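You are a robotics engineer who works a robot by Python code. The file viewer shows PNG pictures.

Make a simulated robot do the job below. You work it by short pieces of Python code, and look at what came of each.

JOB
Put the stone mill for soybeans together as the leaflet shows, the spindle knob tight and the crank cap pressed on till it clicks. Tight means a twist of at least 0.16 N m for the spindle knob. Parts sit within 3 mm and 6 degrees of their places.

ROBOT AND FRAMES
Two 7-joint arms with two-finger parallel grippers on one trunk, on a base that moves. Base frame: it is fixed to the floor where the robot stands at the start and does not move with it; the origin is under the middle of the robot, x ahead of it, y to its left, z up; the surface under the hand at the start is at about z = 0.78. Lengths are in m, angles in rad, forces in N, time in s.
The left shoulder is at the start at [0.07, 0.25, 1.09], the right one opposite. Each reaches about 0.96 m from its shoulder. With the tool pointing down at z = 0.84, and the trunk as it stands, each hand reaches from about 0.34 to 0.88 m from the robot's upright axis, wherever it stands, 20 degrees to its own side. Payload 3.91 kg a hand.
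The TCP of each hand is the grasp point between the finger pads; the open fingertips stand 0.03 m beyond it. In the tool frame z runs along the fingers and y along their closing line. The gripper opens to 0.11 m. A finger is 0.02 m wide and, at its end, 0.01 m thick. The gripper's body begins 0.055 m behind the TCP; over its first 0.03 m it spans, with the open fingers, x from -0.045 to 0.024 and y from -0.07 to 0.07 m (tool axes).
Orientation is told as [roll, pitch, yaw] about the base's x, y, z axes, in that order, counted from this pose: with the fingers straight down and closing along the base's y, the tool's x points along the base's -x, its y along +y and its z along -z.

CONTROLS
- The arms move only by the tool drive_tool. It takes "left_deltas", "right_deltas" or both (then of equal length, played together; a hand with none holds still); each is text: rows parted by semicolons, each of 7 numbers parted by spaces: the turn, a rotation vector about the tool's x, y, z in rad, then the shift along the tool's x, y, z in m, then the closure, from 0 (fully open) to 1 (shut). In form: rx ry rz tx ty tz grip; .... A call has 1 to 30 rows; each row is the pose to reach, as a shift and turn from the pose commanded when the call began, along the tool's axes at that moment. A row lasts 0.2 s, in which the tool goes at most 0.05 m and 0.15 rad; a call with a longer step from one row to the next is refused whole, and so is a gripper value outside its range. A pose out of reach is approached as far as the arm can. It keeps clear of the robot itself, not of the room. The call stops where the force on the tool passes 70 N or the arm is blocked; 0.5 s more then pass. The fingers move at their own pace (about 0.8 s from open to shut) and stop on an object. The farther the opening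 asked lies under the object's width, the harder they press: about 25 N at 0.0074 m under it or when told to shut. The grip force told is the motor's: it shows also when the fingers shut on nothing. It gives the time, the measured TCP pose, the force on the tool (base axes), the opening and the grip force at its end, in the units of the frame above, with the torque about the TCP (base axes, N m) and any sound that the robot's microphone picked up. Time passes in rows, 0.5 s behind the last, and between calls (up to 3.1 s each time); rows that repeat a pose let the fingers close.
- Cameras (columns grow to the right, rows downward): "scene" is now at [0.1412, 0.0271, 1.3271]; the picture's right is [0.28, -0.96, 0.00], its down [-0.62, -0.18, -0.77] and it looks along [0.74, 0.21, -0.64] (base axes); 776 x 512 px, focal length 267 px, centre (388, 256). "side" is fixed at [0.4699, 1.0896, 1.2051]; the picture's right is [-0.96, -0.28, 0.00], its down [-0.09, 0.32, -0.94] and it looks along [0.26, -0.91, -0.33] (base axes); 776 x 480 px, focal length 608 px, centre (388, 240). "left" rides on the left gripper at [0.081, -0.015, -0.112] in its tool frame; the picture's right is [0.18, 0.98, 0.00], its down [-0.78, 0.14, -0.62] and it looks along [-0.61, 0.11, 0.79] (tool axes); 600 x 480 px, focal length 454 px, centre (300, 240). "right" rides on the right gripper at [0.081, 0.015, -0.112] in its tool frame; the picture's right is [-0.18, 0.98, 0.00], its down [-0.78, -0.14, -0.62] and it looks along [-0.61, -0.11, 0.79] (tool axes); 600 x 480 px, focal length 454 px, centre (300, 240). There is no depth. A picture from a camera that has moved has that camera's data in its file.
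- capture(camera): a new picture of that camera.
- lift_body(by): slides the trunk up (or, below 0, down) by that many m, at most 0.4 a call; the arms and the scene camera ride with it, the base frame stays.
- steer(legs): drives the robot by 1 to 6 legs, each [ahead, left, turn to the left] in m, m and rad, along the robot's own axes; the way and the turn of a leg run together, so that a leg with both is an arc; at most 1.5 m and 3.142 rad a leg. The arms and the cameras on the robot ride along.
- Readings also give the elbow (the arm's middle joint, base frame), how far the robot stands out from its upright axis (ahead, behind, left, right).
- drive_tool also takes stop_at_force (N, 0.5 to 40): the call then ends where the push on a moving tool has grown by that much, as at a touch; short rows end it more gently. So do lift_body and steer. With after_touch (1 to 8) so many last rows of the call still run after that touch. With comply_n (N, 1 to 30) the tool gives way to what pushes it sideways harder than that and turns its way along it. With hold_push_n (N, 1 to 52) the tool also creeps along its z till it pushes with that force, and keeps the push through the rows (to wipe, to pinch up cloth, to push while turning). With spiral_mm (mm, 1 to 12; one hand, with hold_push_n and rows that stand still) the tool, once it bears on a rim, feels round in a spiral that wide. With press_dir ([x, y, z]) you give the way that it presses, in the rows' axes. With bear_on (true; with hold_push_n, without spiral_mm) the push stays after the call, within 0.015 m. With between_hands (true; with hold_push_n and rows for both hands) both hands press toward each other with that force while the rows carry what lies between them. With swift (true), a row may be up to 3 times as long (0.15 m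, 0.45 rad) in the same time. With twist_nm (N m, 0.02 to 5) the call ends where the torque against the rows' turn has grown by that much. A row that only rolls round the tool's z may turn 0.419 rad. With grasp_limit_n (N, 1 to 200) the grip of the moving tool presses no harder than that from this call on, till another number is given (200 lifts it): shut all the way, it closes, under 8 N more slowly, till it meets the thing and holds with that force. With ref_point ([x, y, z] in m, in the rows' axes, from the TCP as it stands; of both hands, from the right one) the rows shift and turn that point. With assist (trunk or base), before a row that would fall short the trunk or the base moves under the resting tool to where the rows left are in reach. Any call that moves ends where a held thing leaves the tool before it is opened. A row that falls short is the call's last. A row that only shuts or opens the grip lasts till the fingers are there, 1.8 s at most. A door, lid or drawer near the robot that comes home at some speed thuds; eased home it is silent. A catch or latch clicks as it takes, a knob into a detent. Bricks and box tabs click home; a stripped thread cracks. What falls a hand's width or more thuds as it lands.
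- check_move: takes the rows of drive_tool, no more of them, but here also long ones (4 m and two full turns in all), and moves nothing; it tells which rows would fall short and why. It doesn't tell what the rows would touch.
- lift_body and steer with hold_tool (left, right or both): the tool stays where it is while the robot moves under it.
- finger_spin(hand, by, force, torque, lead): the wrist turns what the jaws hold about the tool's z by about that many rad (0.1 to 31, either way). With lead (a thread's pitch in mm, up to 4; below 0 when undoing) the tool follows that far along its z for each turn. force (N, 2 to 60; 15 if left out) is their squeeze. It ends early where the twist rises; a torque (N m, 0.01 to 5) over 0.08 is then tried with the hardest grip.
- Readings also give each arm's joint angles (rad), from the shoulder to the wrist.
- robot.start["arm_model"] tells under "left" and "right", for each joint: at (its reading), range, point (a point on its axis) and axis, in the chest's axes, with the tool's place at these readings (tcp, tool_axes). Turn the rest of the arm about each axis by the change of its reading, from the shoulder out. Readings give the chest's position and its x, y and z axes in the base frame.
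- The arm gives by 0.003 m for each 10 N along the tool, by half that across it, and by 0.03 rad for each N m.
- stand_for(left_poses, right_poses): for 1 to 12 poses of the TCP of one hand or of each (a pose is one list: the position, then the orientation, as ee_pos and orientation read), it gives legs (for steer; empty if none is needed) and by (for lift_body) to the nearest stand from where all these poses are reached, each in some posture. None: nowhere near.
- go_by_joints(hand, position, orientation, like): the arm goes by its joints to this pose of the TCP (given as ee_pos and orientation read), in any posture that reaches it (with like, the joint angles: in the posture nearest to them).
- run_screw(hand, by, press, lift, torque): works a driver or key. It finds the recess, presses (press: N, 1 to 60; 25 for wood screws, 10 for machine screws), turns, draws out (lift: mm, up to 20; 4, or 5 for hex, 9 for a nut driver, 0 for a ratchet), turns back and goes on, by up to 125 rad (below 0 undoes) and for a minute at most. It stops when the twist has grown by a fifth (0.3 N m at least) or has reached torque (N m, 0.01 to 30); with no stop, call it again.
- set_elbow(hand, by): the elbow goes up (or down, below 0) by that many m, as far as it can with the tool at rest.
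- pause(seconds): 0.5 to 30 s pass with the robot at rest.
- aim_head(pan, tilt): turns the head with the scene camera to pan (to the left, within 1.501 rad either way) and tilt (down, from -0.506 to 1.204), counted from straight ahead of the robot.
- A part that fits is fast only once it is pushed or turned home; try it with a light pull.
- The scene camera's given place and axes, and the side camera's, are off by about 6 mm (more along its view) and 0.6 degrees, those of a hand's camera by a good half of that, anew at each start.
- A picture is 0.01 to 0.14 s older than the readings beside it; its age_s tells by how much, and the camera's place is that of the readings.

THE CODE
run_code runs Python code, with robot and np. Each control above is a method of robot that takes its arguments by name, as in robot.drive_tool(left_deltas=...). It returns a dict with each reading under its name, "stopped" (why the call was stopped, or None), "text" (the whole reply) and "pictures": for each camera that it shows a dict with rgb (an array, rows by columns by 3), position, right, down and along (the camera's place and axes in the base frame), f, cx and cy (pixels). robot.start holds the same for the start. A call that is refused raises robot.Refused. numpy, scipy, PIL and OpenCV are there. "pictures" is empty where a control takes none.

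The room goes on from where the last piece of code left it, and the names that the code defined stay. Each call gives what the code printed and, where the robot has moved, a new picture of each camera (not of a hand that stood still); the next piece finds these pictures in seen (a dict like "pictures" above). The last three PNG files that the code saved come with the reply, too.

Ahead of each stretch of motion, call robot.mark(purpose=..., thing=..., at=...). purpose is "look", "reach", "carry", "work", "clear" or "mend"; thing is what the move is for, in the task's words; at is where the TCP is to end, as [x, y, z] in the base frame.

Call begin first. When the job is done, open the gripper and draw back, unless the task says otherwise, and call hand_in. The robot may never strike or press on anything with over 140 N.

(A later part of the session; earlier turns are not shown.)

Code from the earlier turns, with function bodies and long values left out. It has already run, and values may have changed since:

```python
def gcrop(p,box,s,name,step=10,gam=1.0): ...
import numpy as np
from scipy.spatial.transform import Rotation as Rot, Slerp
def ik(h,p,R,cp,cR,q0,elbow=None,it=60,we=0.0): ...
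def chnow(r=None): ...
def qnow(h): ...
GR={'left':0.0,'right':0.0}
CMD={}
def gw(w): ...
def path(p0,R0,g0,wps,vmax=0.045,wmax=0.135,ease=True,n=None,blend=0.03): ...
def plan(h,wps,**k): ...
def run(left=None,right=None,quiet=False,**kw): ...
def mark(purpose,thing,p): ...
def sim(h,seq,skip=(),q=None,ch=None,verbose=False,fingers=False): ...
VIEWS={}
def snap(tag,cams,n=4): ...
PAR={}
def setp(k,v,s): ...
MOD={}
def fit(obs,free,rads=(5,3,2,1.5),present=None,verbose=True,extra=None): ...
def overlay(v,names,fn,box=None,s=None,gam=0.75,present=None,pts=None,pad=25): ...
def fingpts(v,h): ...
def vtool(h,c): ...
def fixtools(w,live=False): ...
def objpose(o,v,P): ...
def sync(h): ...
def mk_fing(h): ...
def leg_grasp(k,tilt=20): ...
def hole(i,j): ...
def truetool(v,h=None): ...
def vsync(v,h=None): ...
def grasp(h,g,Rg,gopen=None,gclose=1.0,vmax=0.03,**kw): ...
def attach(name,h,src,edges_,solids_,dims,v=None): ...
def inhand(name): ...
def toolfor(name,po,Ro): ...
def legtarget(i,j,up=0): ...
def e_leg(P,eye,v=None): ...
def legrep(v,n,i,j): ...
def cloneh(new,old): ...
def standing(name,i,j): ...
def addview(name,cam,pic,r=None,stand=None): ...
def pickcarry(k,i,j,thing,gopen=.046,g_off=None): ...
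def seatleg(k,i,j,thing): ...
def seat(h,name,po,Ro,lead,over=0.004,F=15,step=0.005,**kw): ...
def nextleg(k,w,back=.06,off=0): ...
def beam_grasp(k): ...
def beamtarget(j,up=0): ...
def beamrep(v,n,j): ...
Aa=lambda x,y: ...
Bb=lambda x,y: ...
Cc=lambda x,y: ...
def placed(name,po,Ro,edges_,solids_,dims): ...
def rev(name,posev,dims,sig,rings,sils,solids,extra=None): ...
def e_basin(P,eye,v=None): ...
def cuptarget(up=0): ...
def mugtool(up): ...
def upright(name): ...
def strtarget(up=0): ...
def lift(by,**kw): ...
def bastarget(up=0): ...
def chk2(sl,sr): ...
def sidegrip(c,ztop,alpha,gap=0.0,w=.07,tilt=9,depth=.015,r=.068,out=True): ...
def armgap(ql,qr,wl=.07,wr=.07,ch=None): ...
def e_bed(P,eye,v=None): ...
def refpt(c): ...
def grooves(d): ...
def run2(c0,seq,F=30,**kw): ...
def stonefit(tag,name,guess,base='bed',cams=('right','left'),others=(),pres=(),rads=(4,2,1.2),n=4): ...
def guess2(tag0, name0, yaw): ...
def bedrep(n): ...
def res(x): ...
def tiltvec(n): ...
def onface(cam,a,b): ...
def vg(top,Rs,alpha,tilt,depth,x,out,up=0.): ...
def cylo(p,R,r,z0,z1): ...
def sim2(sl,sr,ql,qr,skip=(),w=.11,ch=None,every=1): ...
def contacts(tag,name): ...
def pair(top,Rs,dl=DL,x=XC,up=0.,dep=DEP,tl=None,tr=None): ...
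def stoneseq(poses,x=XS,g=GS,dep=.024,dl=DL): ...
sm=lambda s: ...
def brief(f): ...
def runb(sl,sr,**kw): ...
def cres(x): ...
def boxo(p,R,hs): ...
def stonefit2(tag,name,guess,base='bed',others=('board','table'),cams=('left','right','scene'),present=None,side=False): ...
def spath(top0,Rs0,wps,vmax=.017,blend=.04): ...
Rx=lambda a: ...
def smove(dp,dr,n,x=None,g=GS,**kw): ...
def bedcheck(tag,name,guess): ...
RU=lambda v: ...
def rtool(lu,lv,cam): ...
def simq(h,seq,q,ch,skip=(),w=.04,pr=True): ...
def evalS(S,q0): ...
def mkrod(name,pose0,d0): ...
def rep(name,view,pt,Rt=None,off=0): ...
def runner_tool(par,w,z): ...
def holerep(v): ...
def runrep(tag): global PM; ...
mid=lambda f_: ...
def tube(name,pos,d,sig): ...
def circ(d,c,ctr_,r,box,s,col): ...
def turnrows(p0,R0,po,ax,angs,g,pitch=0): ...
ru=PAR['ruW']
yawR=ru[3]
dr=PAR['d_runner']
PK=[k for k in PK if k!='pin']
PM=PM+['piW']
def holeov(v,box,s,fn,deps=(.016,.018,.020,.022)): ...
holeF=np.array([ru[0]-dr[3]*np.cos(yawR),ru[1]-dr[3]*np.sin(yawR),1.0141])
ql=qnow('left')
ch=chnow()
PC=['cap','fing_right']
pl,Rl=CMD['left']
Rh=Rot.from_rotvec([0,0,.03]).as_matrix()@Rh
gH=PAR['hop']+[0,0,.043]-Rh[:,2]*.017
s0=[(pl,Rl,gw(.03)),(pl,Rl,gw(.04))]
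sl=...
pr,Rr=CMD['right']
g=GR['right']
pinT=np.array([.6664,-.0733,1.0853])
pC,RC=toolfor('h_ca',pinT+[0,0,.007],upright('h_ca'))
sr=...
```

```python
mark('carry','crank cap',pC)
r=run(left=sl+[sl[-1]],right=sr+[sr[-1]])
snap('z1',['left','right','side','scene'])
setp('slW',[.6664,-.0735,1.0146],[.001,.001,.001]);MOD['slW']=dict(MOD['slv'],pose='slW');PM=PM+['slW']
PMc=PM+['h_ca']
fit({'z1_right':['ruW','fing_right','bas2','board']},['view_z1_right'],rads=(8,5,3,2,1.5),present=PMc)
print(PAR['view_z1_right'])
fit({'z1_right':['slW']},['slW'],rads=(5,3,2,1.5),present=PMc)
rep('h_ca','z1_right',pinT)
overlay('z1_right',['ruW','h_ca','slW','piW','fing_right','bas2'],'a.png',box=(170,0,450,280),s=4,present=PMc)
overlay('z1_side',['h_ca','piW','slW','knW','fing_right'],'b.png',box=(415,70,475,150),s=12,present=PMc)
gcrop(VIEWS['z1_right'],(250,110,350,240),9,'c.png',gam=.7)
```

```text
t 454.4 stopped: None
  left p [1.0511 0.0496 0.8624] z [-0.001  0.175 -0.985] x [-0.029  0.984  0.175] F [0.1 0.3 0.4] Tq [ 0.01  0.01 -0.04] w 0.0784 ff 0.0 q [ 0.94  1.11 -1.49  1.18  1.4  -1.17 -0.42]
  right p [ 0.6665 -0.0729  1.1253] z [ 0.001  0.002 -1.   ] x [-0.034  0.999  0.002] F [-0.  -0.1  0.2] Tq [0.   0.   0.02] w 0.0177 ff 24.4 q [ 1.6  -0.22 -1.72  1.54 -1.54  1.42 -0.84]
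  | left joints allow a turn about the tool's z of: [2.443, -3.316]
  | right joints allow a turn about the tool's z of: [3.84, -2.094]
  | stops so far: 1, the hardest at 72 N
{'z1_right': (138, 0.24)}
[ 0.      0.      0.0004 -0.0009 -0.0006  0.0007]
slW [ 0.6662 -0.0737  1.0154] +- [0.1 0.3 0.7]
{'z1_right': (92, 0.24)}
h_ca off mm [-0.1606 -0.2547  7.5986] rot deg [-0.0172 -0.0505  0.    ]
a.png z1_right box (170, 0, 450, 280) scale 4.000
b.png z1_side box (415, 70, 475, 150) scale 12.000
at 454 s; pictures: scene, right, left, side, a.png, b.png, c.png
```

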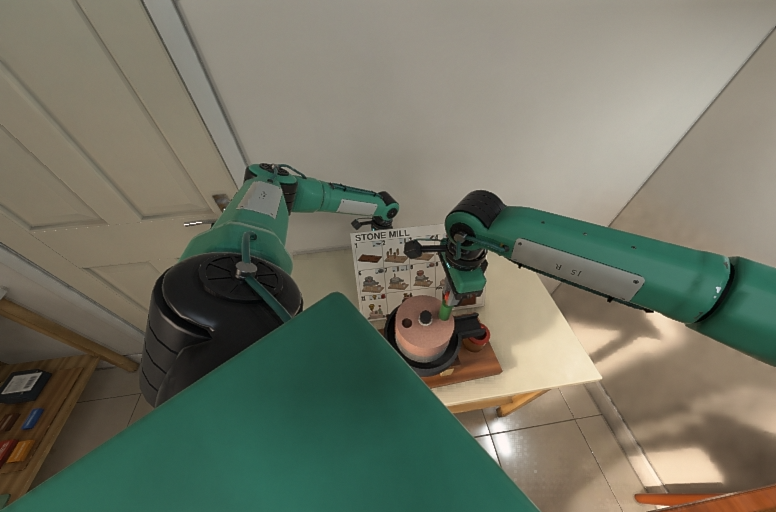

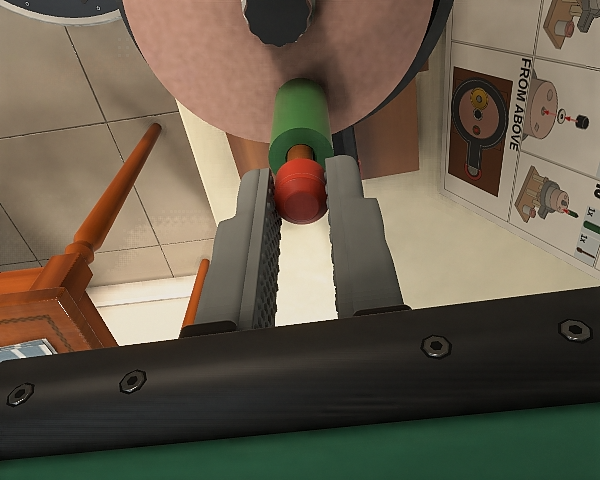

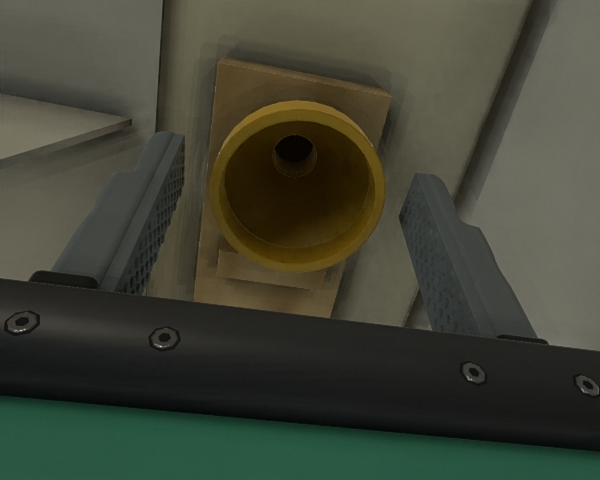

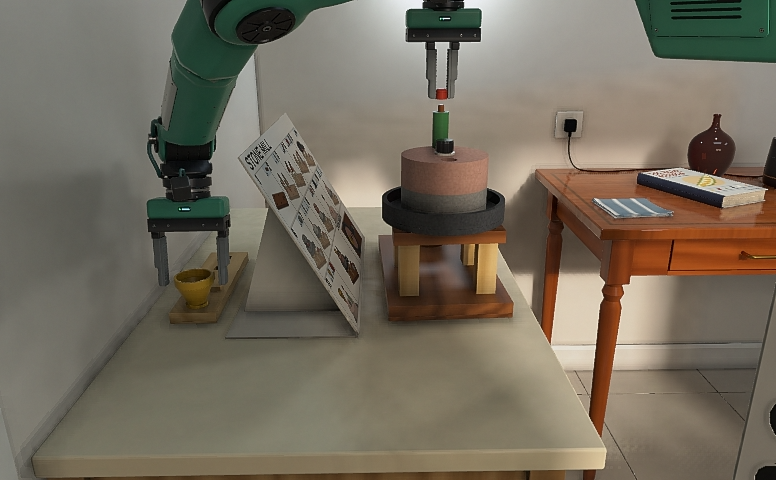

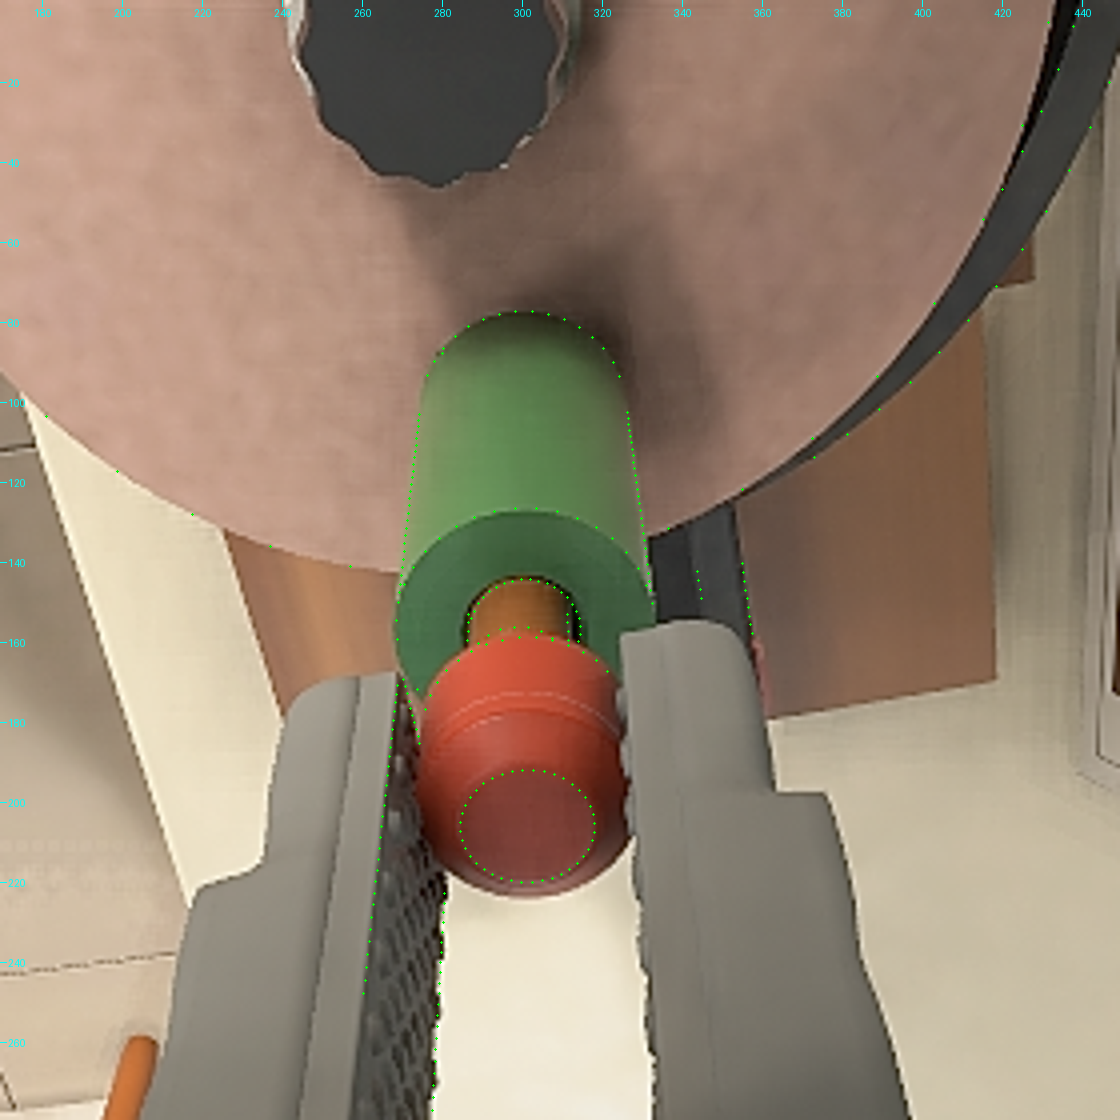

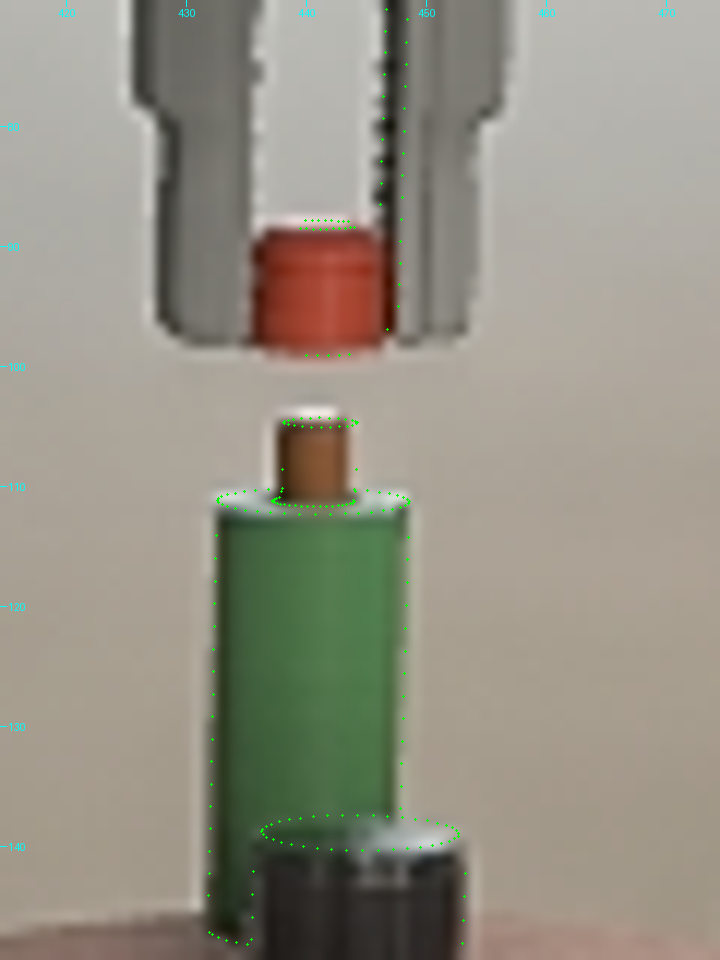

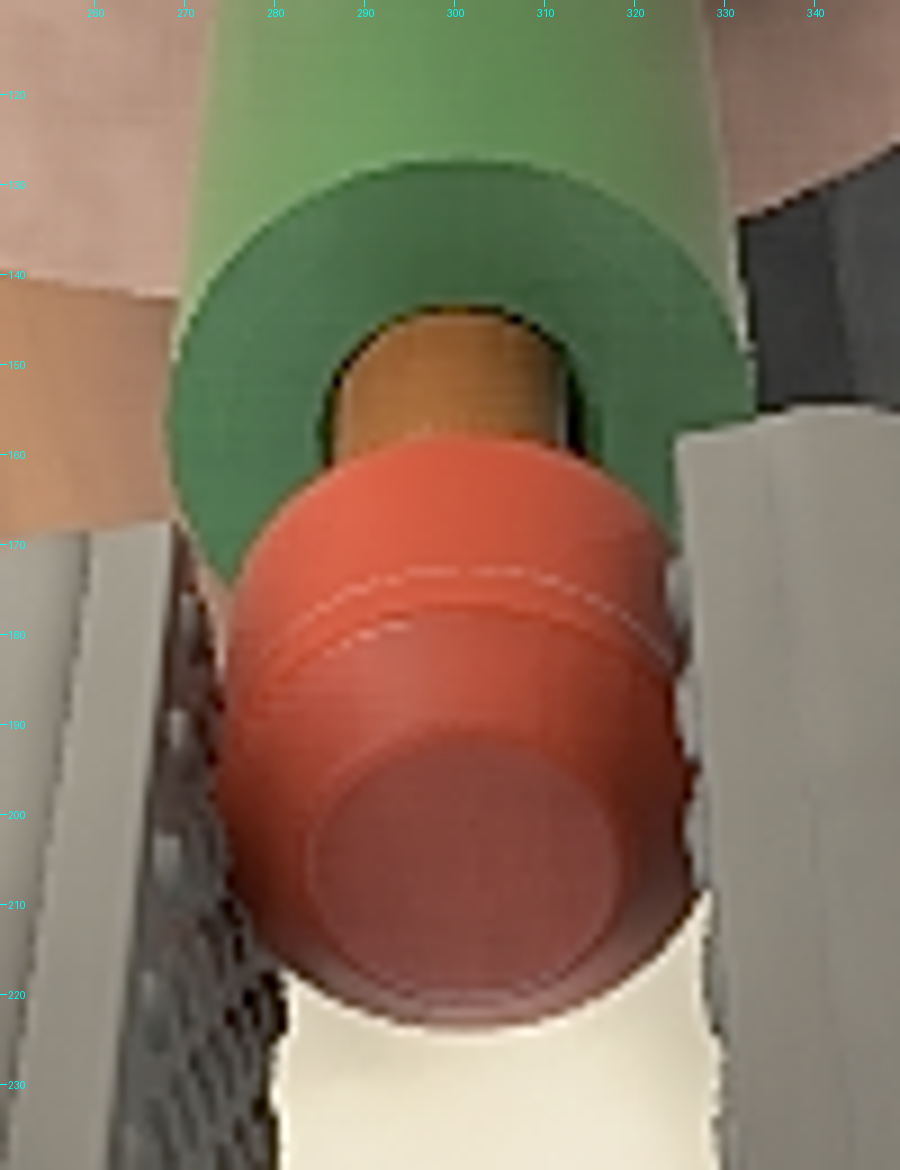

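```python
print(PAR['pbR'],PAR['pbL'])
vsync('z1_right')
pinT=np.array([.6663,-.0736,1.0853])
p,R=toolfor('h_ca',pinT,upright('h_ca'));g=GR['right'];pCap=p.copy()
zs=[.005,.003,.001]+list(np.arange(-.001,-.0235,-.0015))
mark('work','crank cap',p-[0,0,.011])
r=run(right=[(p+[0,0,z],R,g) for z in zs],stop_at_force=25)
print([l for l in r['text'].split('\n') if 'sound' in l.lower() or 'click' in l.lower()],[k for k in r if 'sound' in k])
snap('z2',['right','side'])
fit({'z2_right':['ruW','fing_right','bas2','board']},['view_z2_right'],rads=(8,5,3,2,1.5),present=PMc)
rep('h_ca','z2_right',pinT)
overlay('z2_right',['ruW','h_ca','slW','fing_right','bas2'],'a.png',box=(220,60,400,260),s=5,present=PMc)
gcrop(VIEWS['z2_side'],(415,80,475,150),14,'b.png')
```

```text
[ 0.6666 -0.0875  0.9119  0.0458  0.0006 -0.    ] [ 0.6612  0.0323  0.912   0.0505  0.0046 -0.0007]
vsync right [-0.189  -0.2452  0.5986] [-0.0003 -0.0009 -0.0019]
t 458.4 stopped: None
  right p [ 0.6666 -0.0719  1.104 ] z [ 0.002  0.    -1.   ] x [-0.034  0.999  0.   ] F [-1.2 -0.5 19.3] Tq [-0.02  0.09  0.02] w 0.0177 ff 24.4 q [ 1.57 -0.23 -1.75  1.53 -1.57  1.39 -0.84]
  | right joints allow a turn about the tool's z of: [3.84, -2.094]
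  | heard: snap
  | stops so far: 1, the hardest at 72 N
[] []
{'z2_right': (127, 0.23)}
h_ca off mm [ -0.457    1.5319 -14.0246] rot deg [-0.0825 -0.1853  0.    ]
a.png z2_right box (220, 60, 400, 260) scale 5.000
at 458 s; pictures: scene, right, side, a.png, b.png
```

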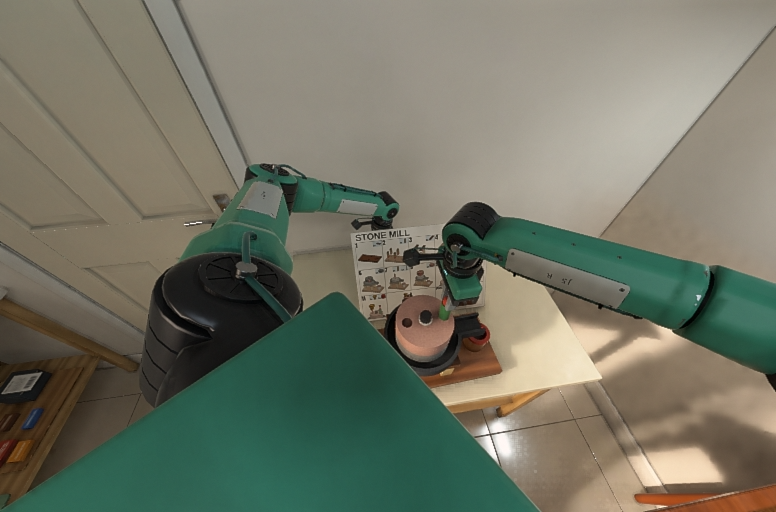

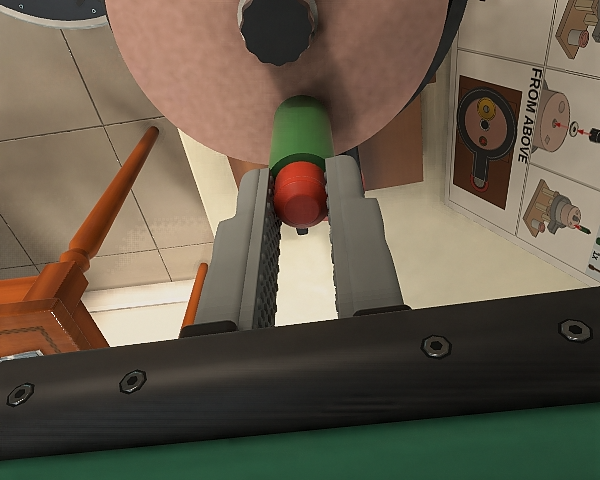

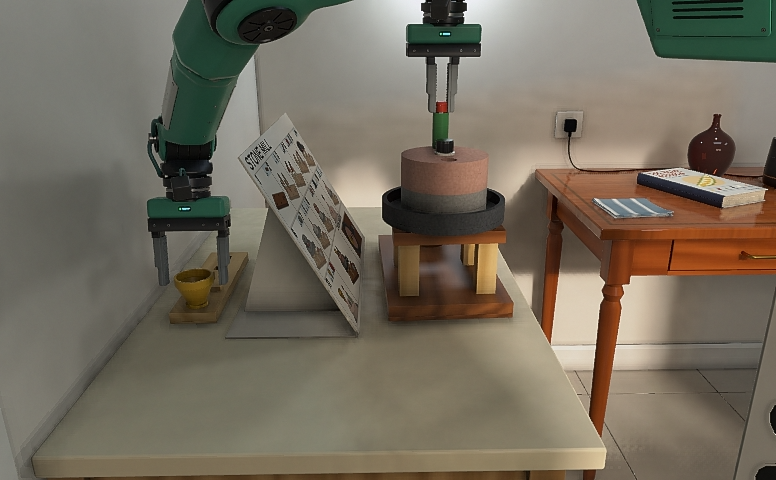

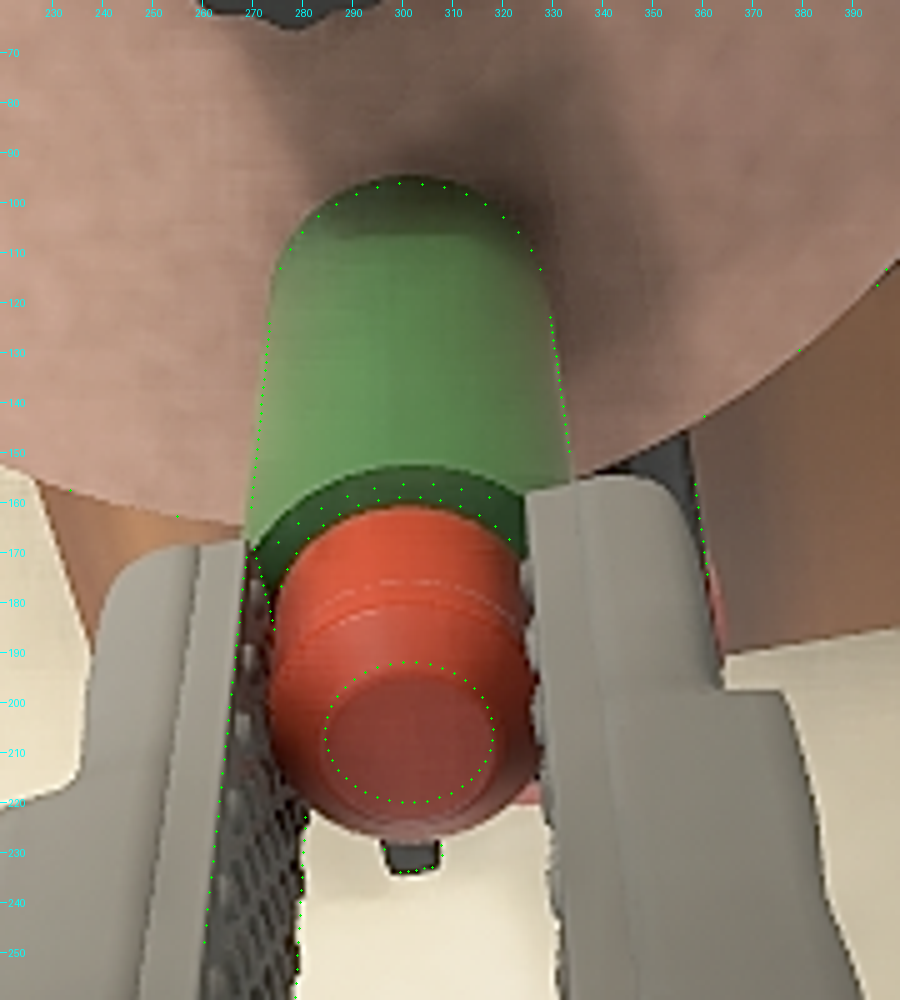

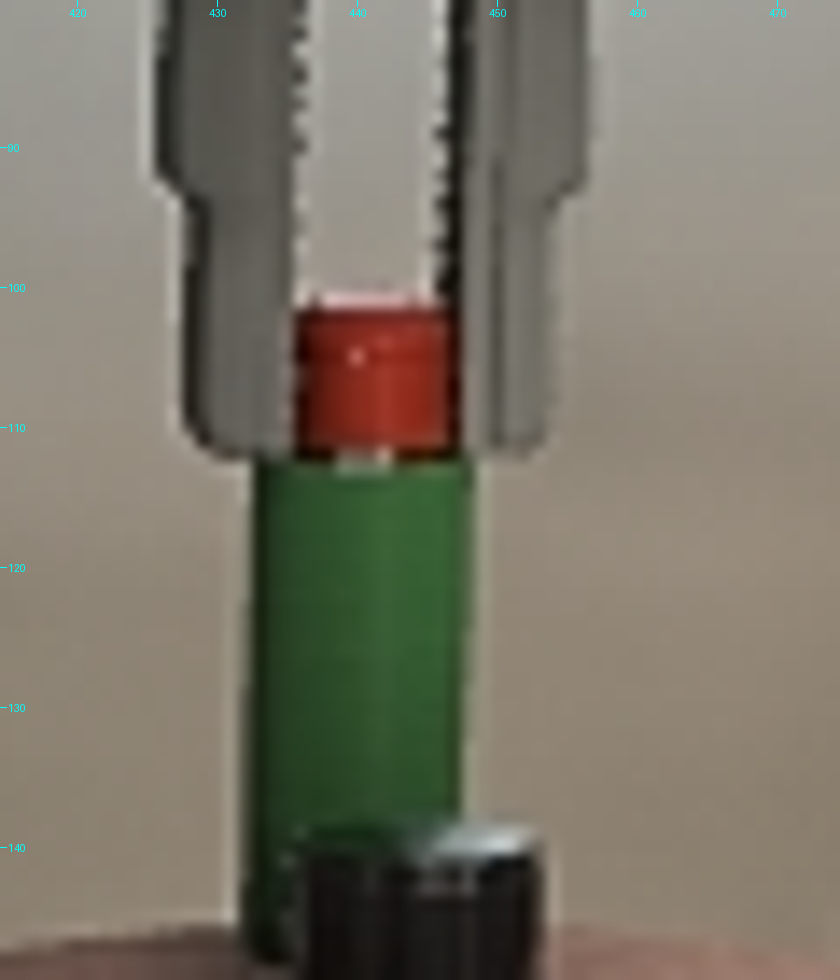

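```python
print([l for l in r['text'].split('\n') if 'heard' in l])
PK=[k for k in PK if k!='slv']
fit({'z1_left':['rack','bar','hop','fing_left']},['view_z1_left'],rads=(8,5,3,2,1.5),present=PK)
fit({'z1_left':['hop']},['hop'],rads=(3,2,1.5),present=PK)
overlay('z1_left',['rack','bar','hop','fing_left'],'a.png',box=(150,40,450,320),s=3.5,present=PK)
vsync('z1_left')
gH=PAR['hop']+[0,0,.043]-Rh[:,2]*.017
print((CMD['left'][0]-gH)*1000)
sync('right');pr,Rr=CMD['right'];g=GR['right']
sl=[(gH,Rh,x) for x in (gw(.072),gw(.066),gw(.062),gw(.056),gw(.05),gw(.05))]
sr=[(pr+[0,0,z],Rr,g) for z in (.002,.004,.0055,.006,.006,.006)]
mark('reach','hopper',gH)
r=run(left=sl,right=sr)
snap('z3',['left','right','side'])
gcrop(VIEWS['z3_side'],(415,80,475,150),14,'b.png')
```

```text
['heard: snap']
{'z1_left': (328, 0.28)}
hop [1.0502 0.0502 0.7973] +- [0.1 0.1 0.2]
{'z1_left': (86, 0.19)}
a.png z1_left box (150, 40, 450, 320) scale 3.500
vsync left [ 0.3914 -0.3296  1.8464] [-0.0001 -0.0032 -0.0005]
[ 0.3572 -0.2182  5.0747]
t 459.8 stopped: None
  left p [1.0518 0.0472 0.8578] z [-0.007  0.175 -0.985] x [-0.03   0.984  0.175] F [-0.7  0.4 -0.1] Tq [0.02 0.03 0.  ] w 0.0572 ff 24.5 q [ 0.94  1.09 -1.49  1.16  1.41 -1.17 -0.43]
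  right p [ 0.6678 -0.0722  1.1037] z [-0.002 -0.001 -1.   ] x [-0.032  0.999 -0.001] F [-1.2 -0.3  5.6] Tq [ 0.    0.08 -0.01] w 0.0177 ff 24.3 q [ 1.57 -0.23 -1.74  1.52 -1.57  1.4  -0.84]
  | left joints allow a turn about the tool's z of: [2.443, -3.491]
  | right joints allow a turn about the tool's z of: [3.84, -2.094]
  | stops so far: 1, the hardest at 72 N
at 460 s; pictures: scene, left, side, a.png, b.png
```

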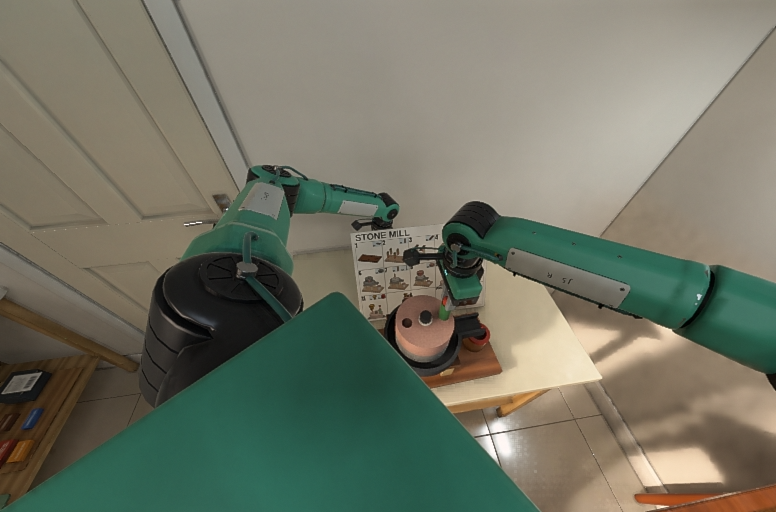

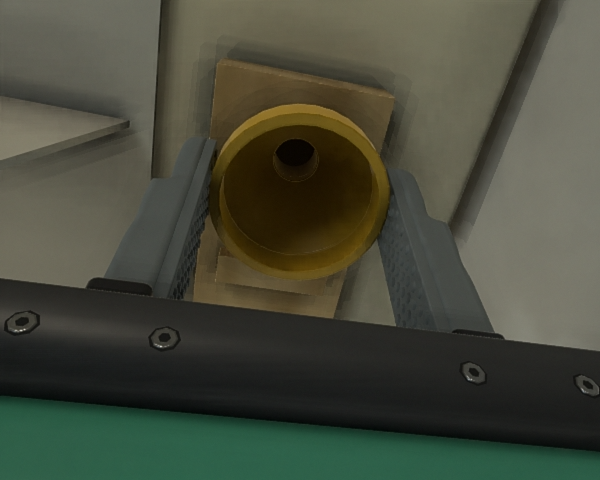

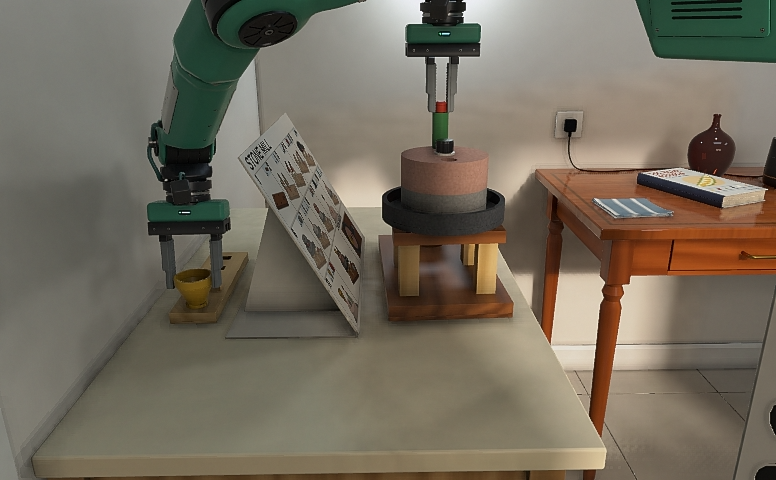

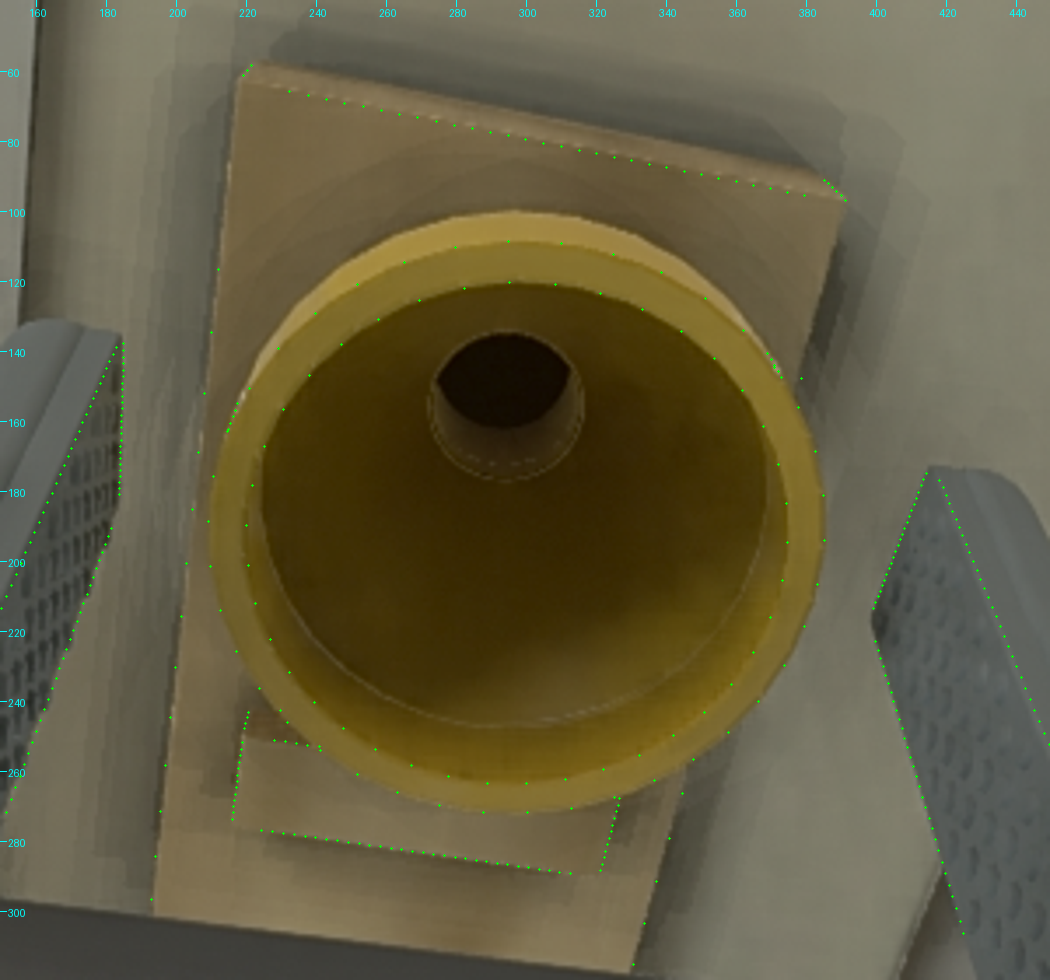

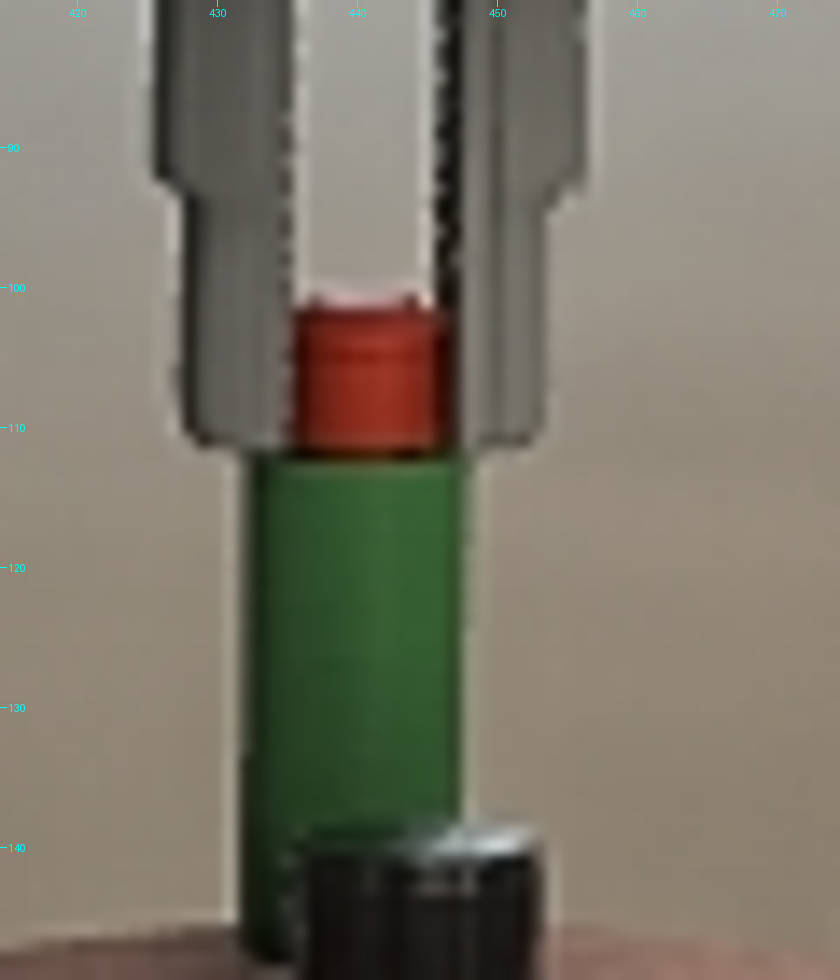

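```python
sync('right');pr,Rr=CMD['right'];g=GR['right']
mark('work','crank cap',pr+[0,0,.003])
r=run(right=[(pr+[0,0,z],Rr,g) for z in (.0015,.003,.0045,.0055,.0055)],stop_at_force=9)
snap('z4',['right','side'])
gcrop(VIEWS['z4_side'],(415,80,475,160),12,'a.png')
gcrop(VIEWS['z3_right'],(240,70,370,240),6,'b.png',gam=.7)
gcrop(VIEWS['z4_right'],(240,70,370,240),6,'c.png',gam=.7)
```

```text
t 461.1 stopped: None
  right p [ 0.6672 -0.0724  1.1072] z [ 0.    -0.001 -1.   ] x [-0.032  0.999 -0.001] F [-1.1  0.4 -0.7] Tq [ 0.02  0.04 -0.04] w 0.0177 ff 24.8 q [ 1.57 -0.22 -1.74  1.53 -1.56  1.4  -0.84]
  | right joints allow a turn about the tool's z of: [3.84, -2.094]
  | stops so far: 1, the hardest at 72 N
at 461 s; pictures: scene, right, side, a.png, b.png, c.png
```

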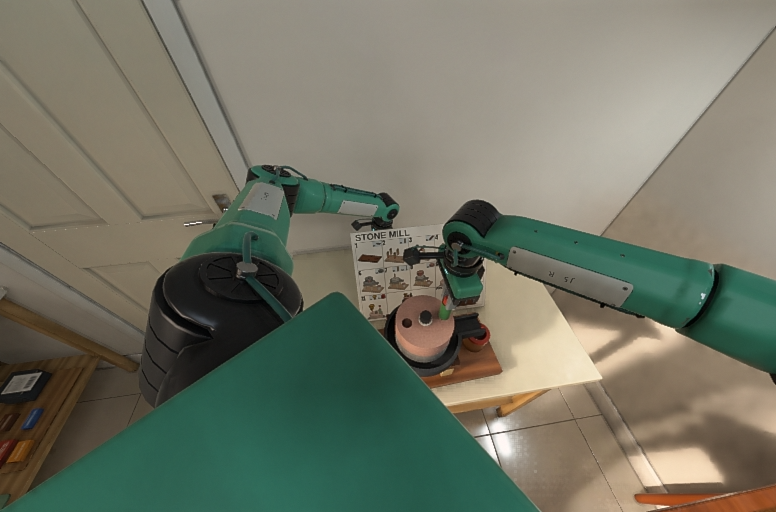

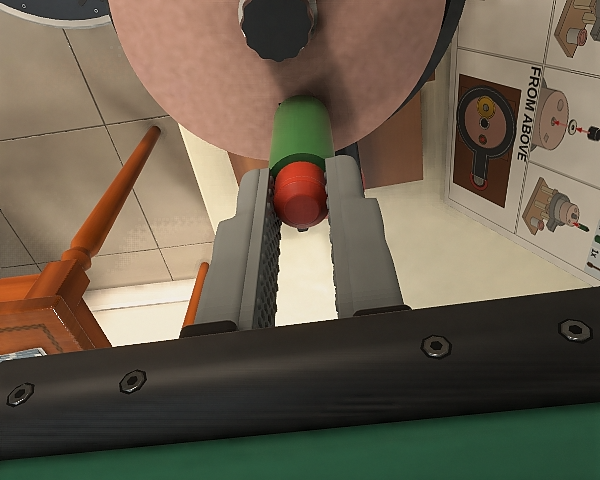

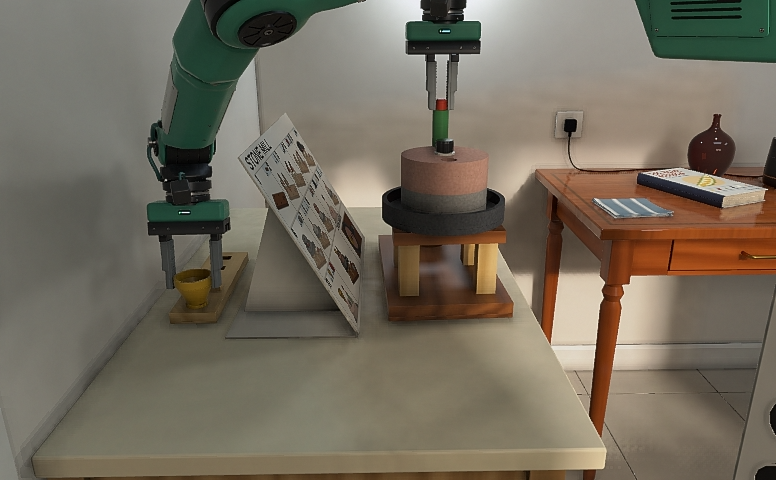

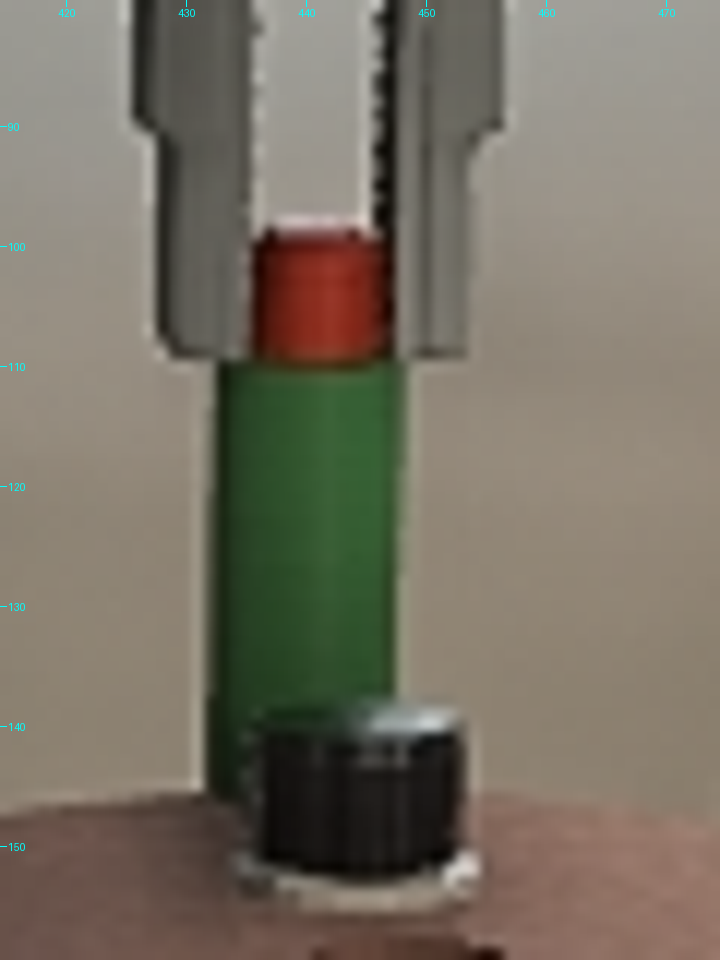

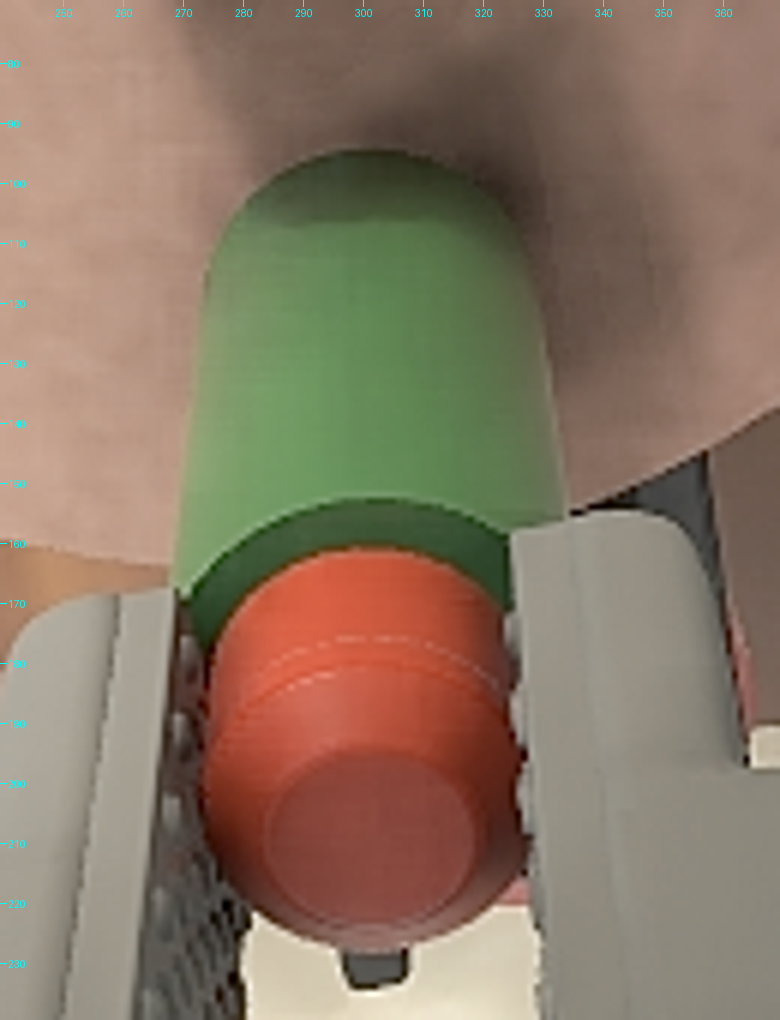

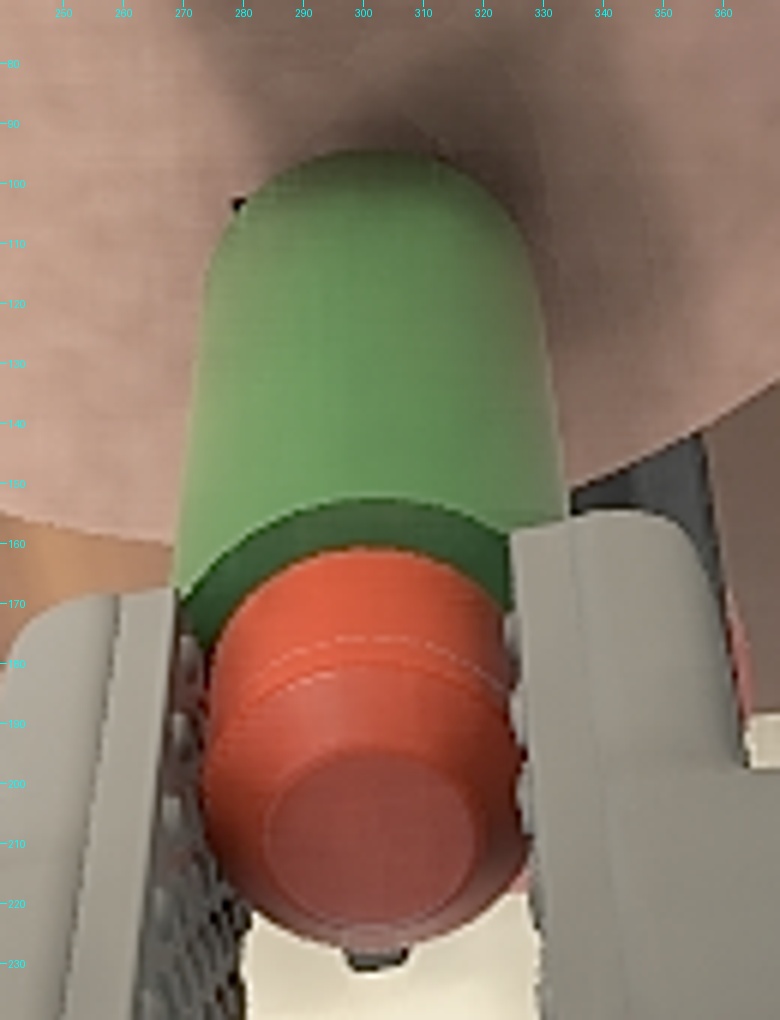

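```python
sync('right');pr,Rr=CMD['right'];g=GR['right']
mark('work','crank cap',pr-[0,0,.0035])
r=run(right=[(pr+[-.0005,0,-z],Rr,g) for z in (.0015,.003,.0043,.0053,.0055)],stop_at_force=8)
snap('z5',['right','side','left'])
gcrop(VIEWS['z5_side'],(415,80,475,160),12,'a.png')
fit({'z5_left':['rack','bar','fing_left']},['view_z5_left'],rads=(6,3,2,1.5),present=PK)
vsync('z5_left')
attach('h_ho','left','hop',MOD['hop']['edges'],MOD['hop']['solids'],['d_hop'],v='z5_left')
setp('h_ho',PAR['h_ho'],[.001,.001,.0004,.004,.004,.001])
PKh=[k for k in PK if k!='hop']+['h_ho']
fit({'z5_left':['h_ho','fing_left']},['h_ho'],rads=(4,2,1.5),present=PKh)
print(inhand('h_ho'))
overlay('z5_left',['rack','bar','h_ho','fing_left'],'b.png',box=(150,40,450,320),s=3.5,present=PKh)
```

```text
t 462.3 stopped: None
  right p [ 0.667  -0.0726  1.104 ] z [ 0.001  0.    -1.   ] x [-0.032  0.999  0.   ] F [ 0.  -0.2  4.4] Tq [-0.02  0.05  0.02] w 0.0177 ff 24.1 q [ 1.57 -0.23 -1.75  1.53 -1.57  1.39 -0.84]
  | right joints allow a turn about the tool's z of: [3.84, -2.094]
  | stops so far: 1, the hardest at 72 N
{'z5_left': (190, 0.28)}
vsync left [ 0.4903 -1.0225 -0.4936] [0.0024 0.0015 0.    ]
h_ho [-0.007  -0.0012  0.0581  0.0024  0.0009  0.    ] +- [0.2 0.2 0.2 3.6 3.7 1. ]
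{'z5_left': (188, 0.32)}
(array([-0.0072, -0.0001,  0.0593]), array([[-0.0277,  0.9844,  0.174 ],
       [ 0.9996,  0.0285, -0.0019],
       [-0.0068,  0.1738, -0.9848]]))
b.png z5_left box (150, 40, 450, 320) scale 3.500
at 462 s; pictures: scene, right, side, a.png, b.png
```

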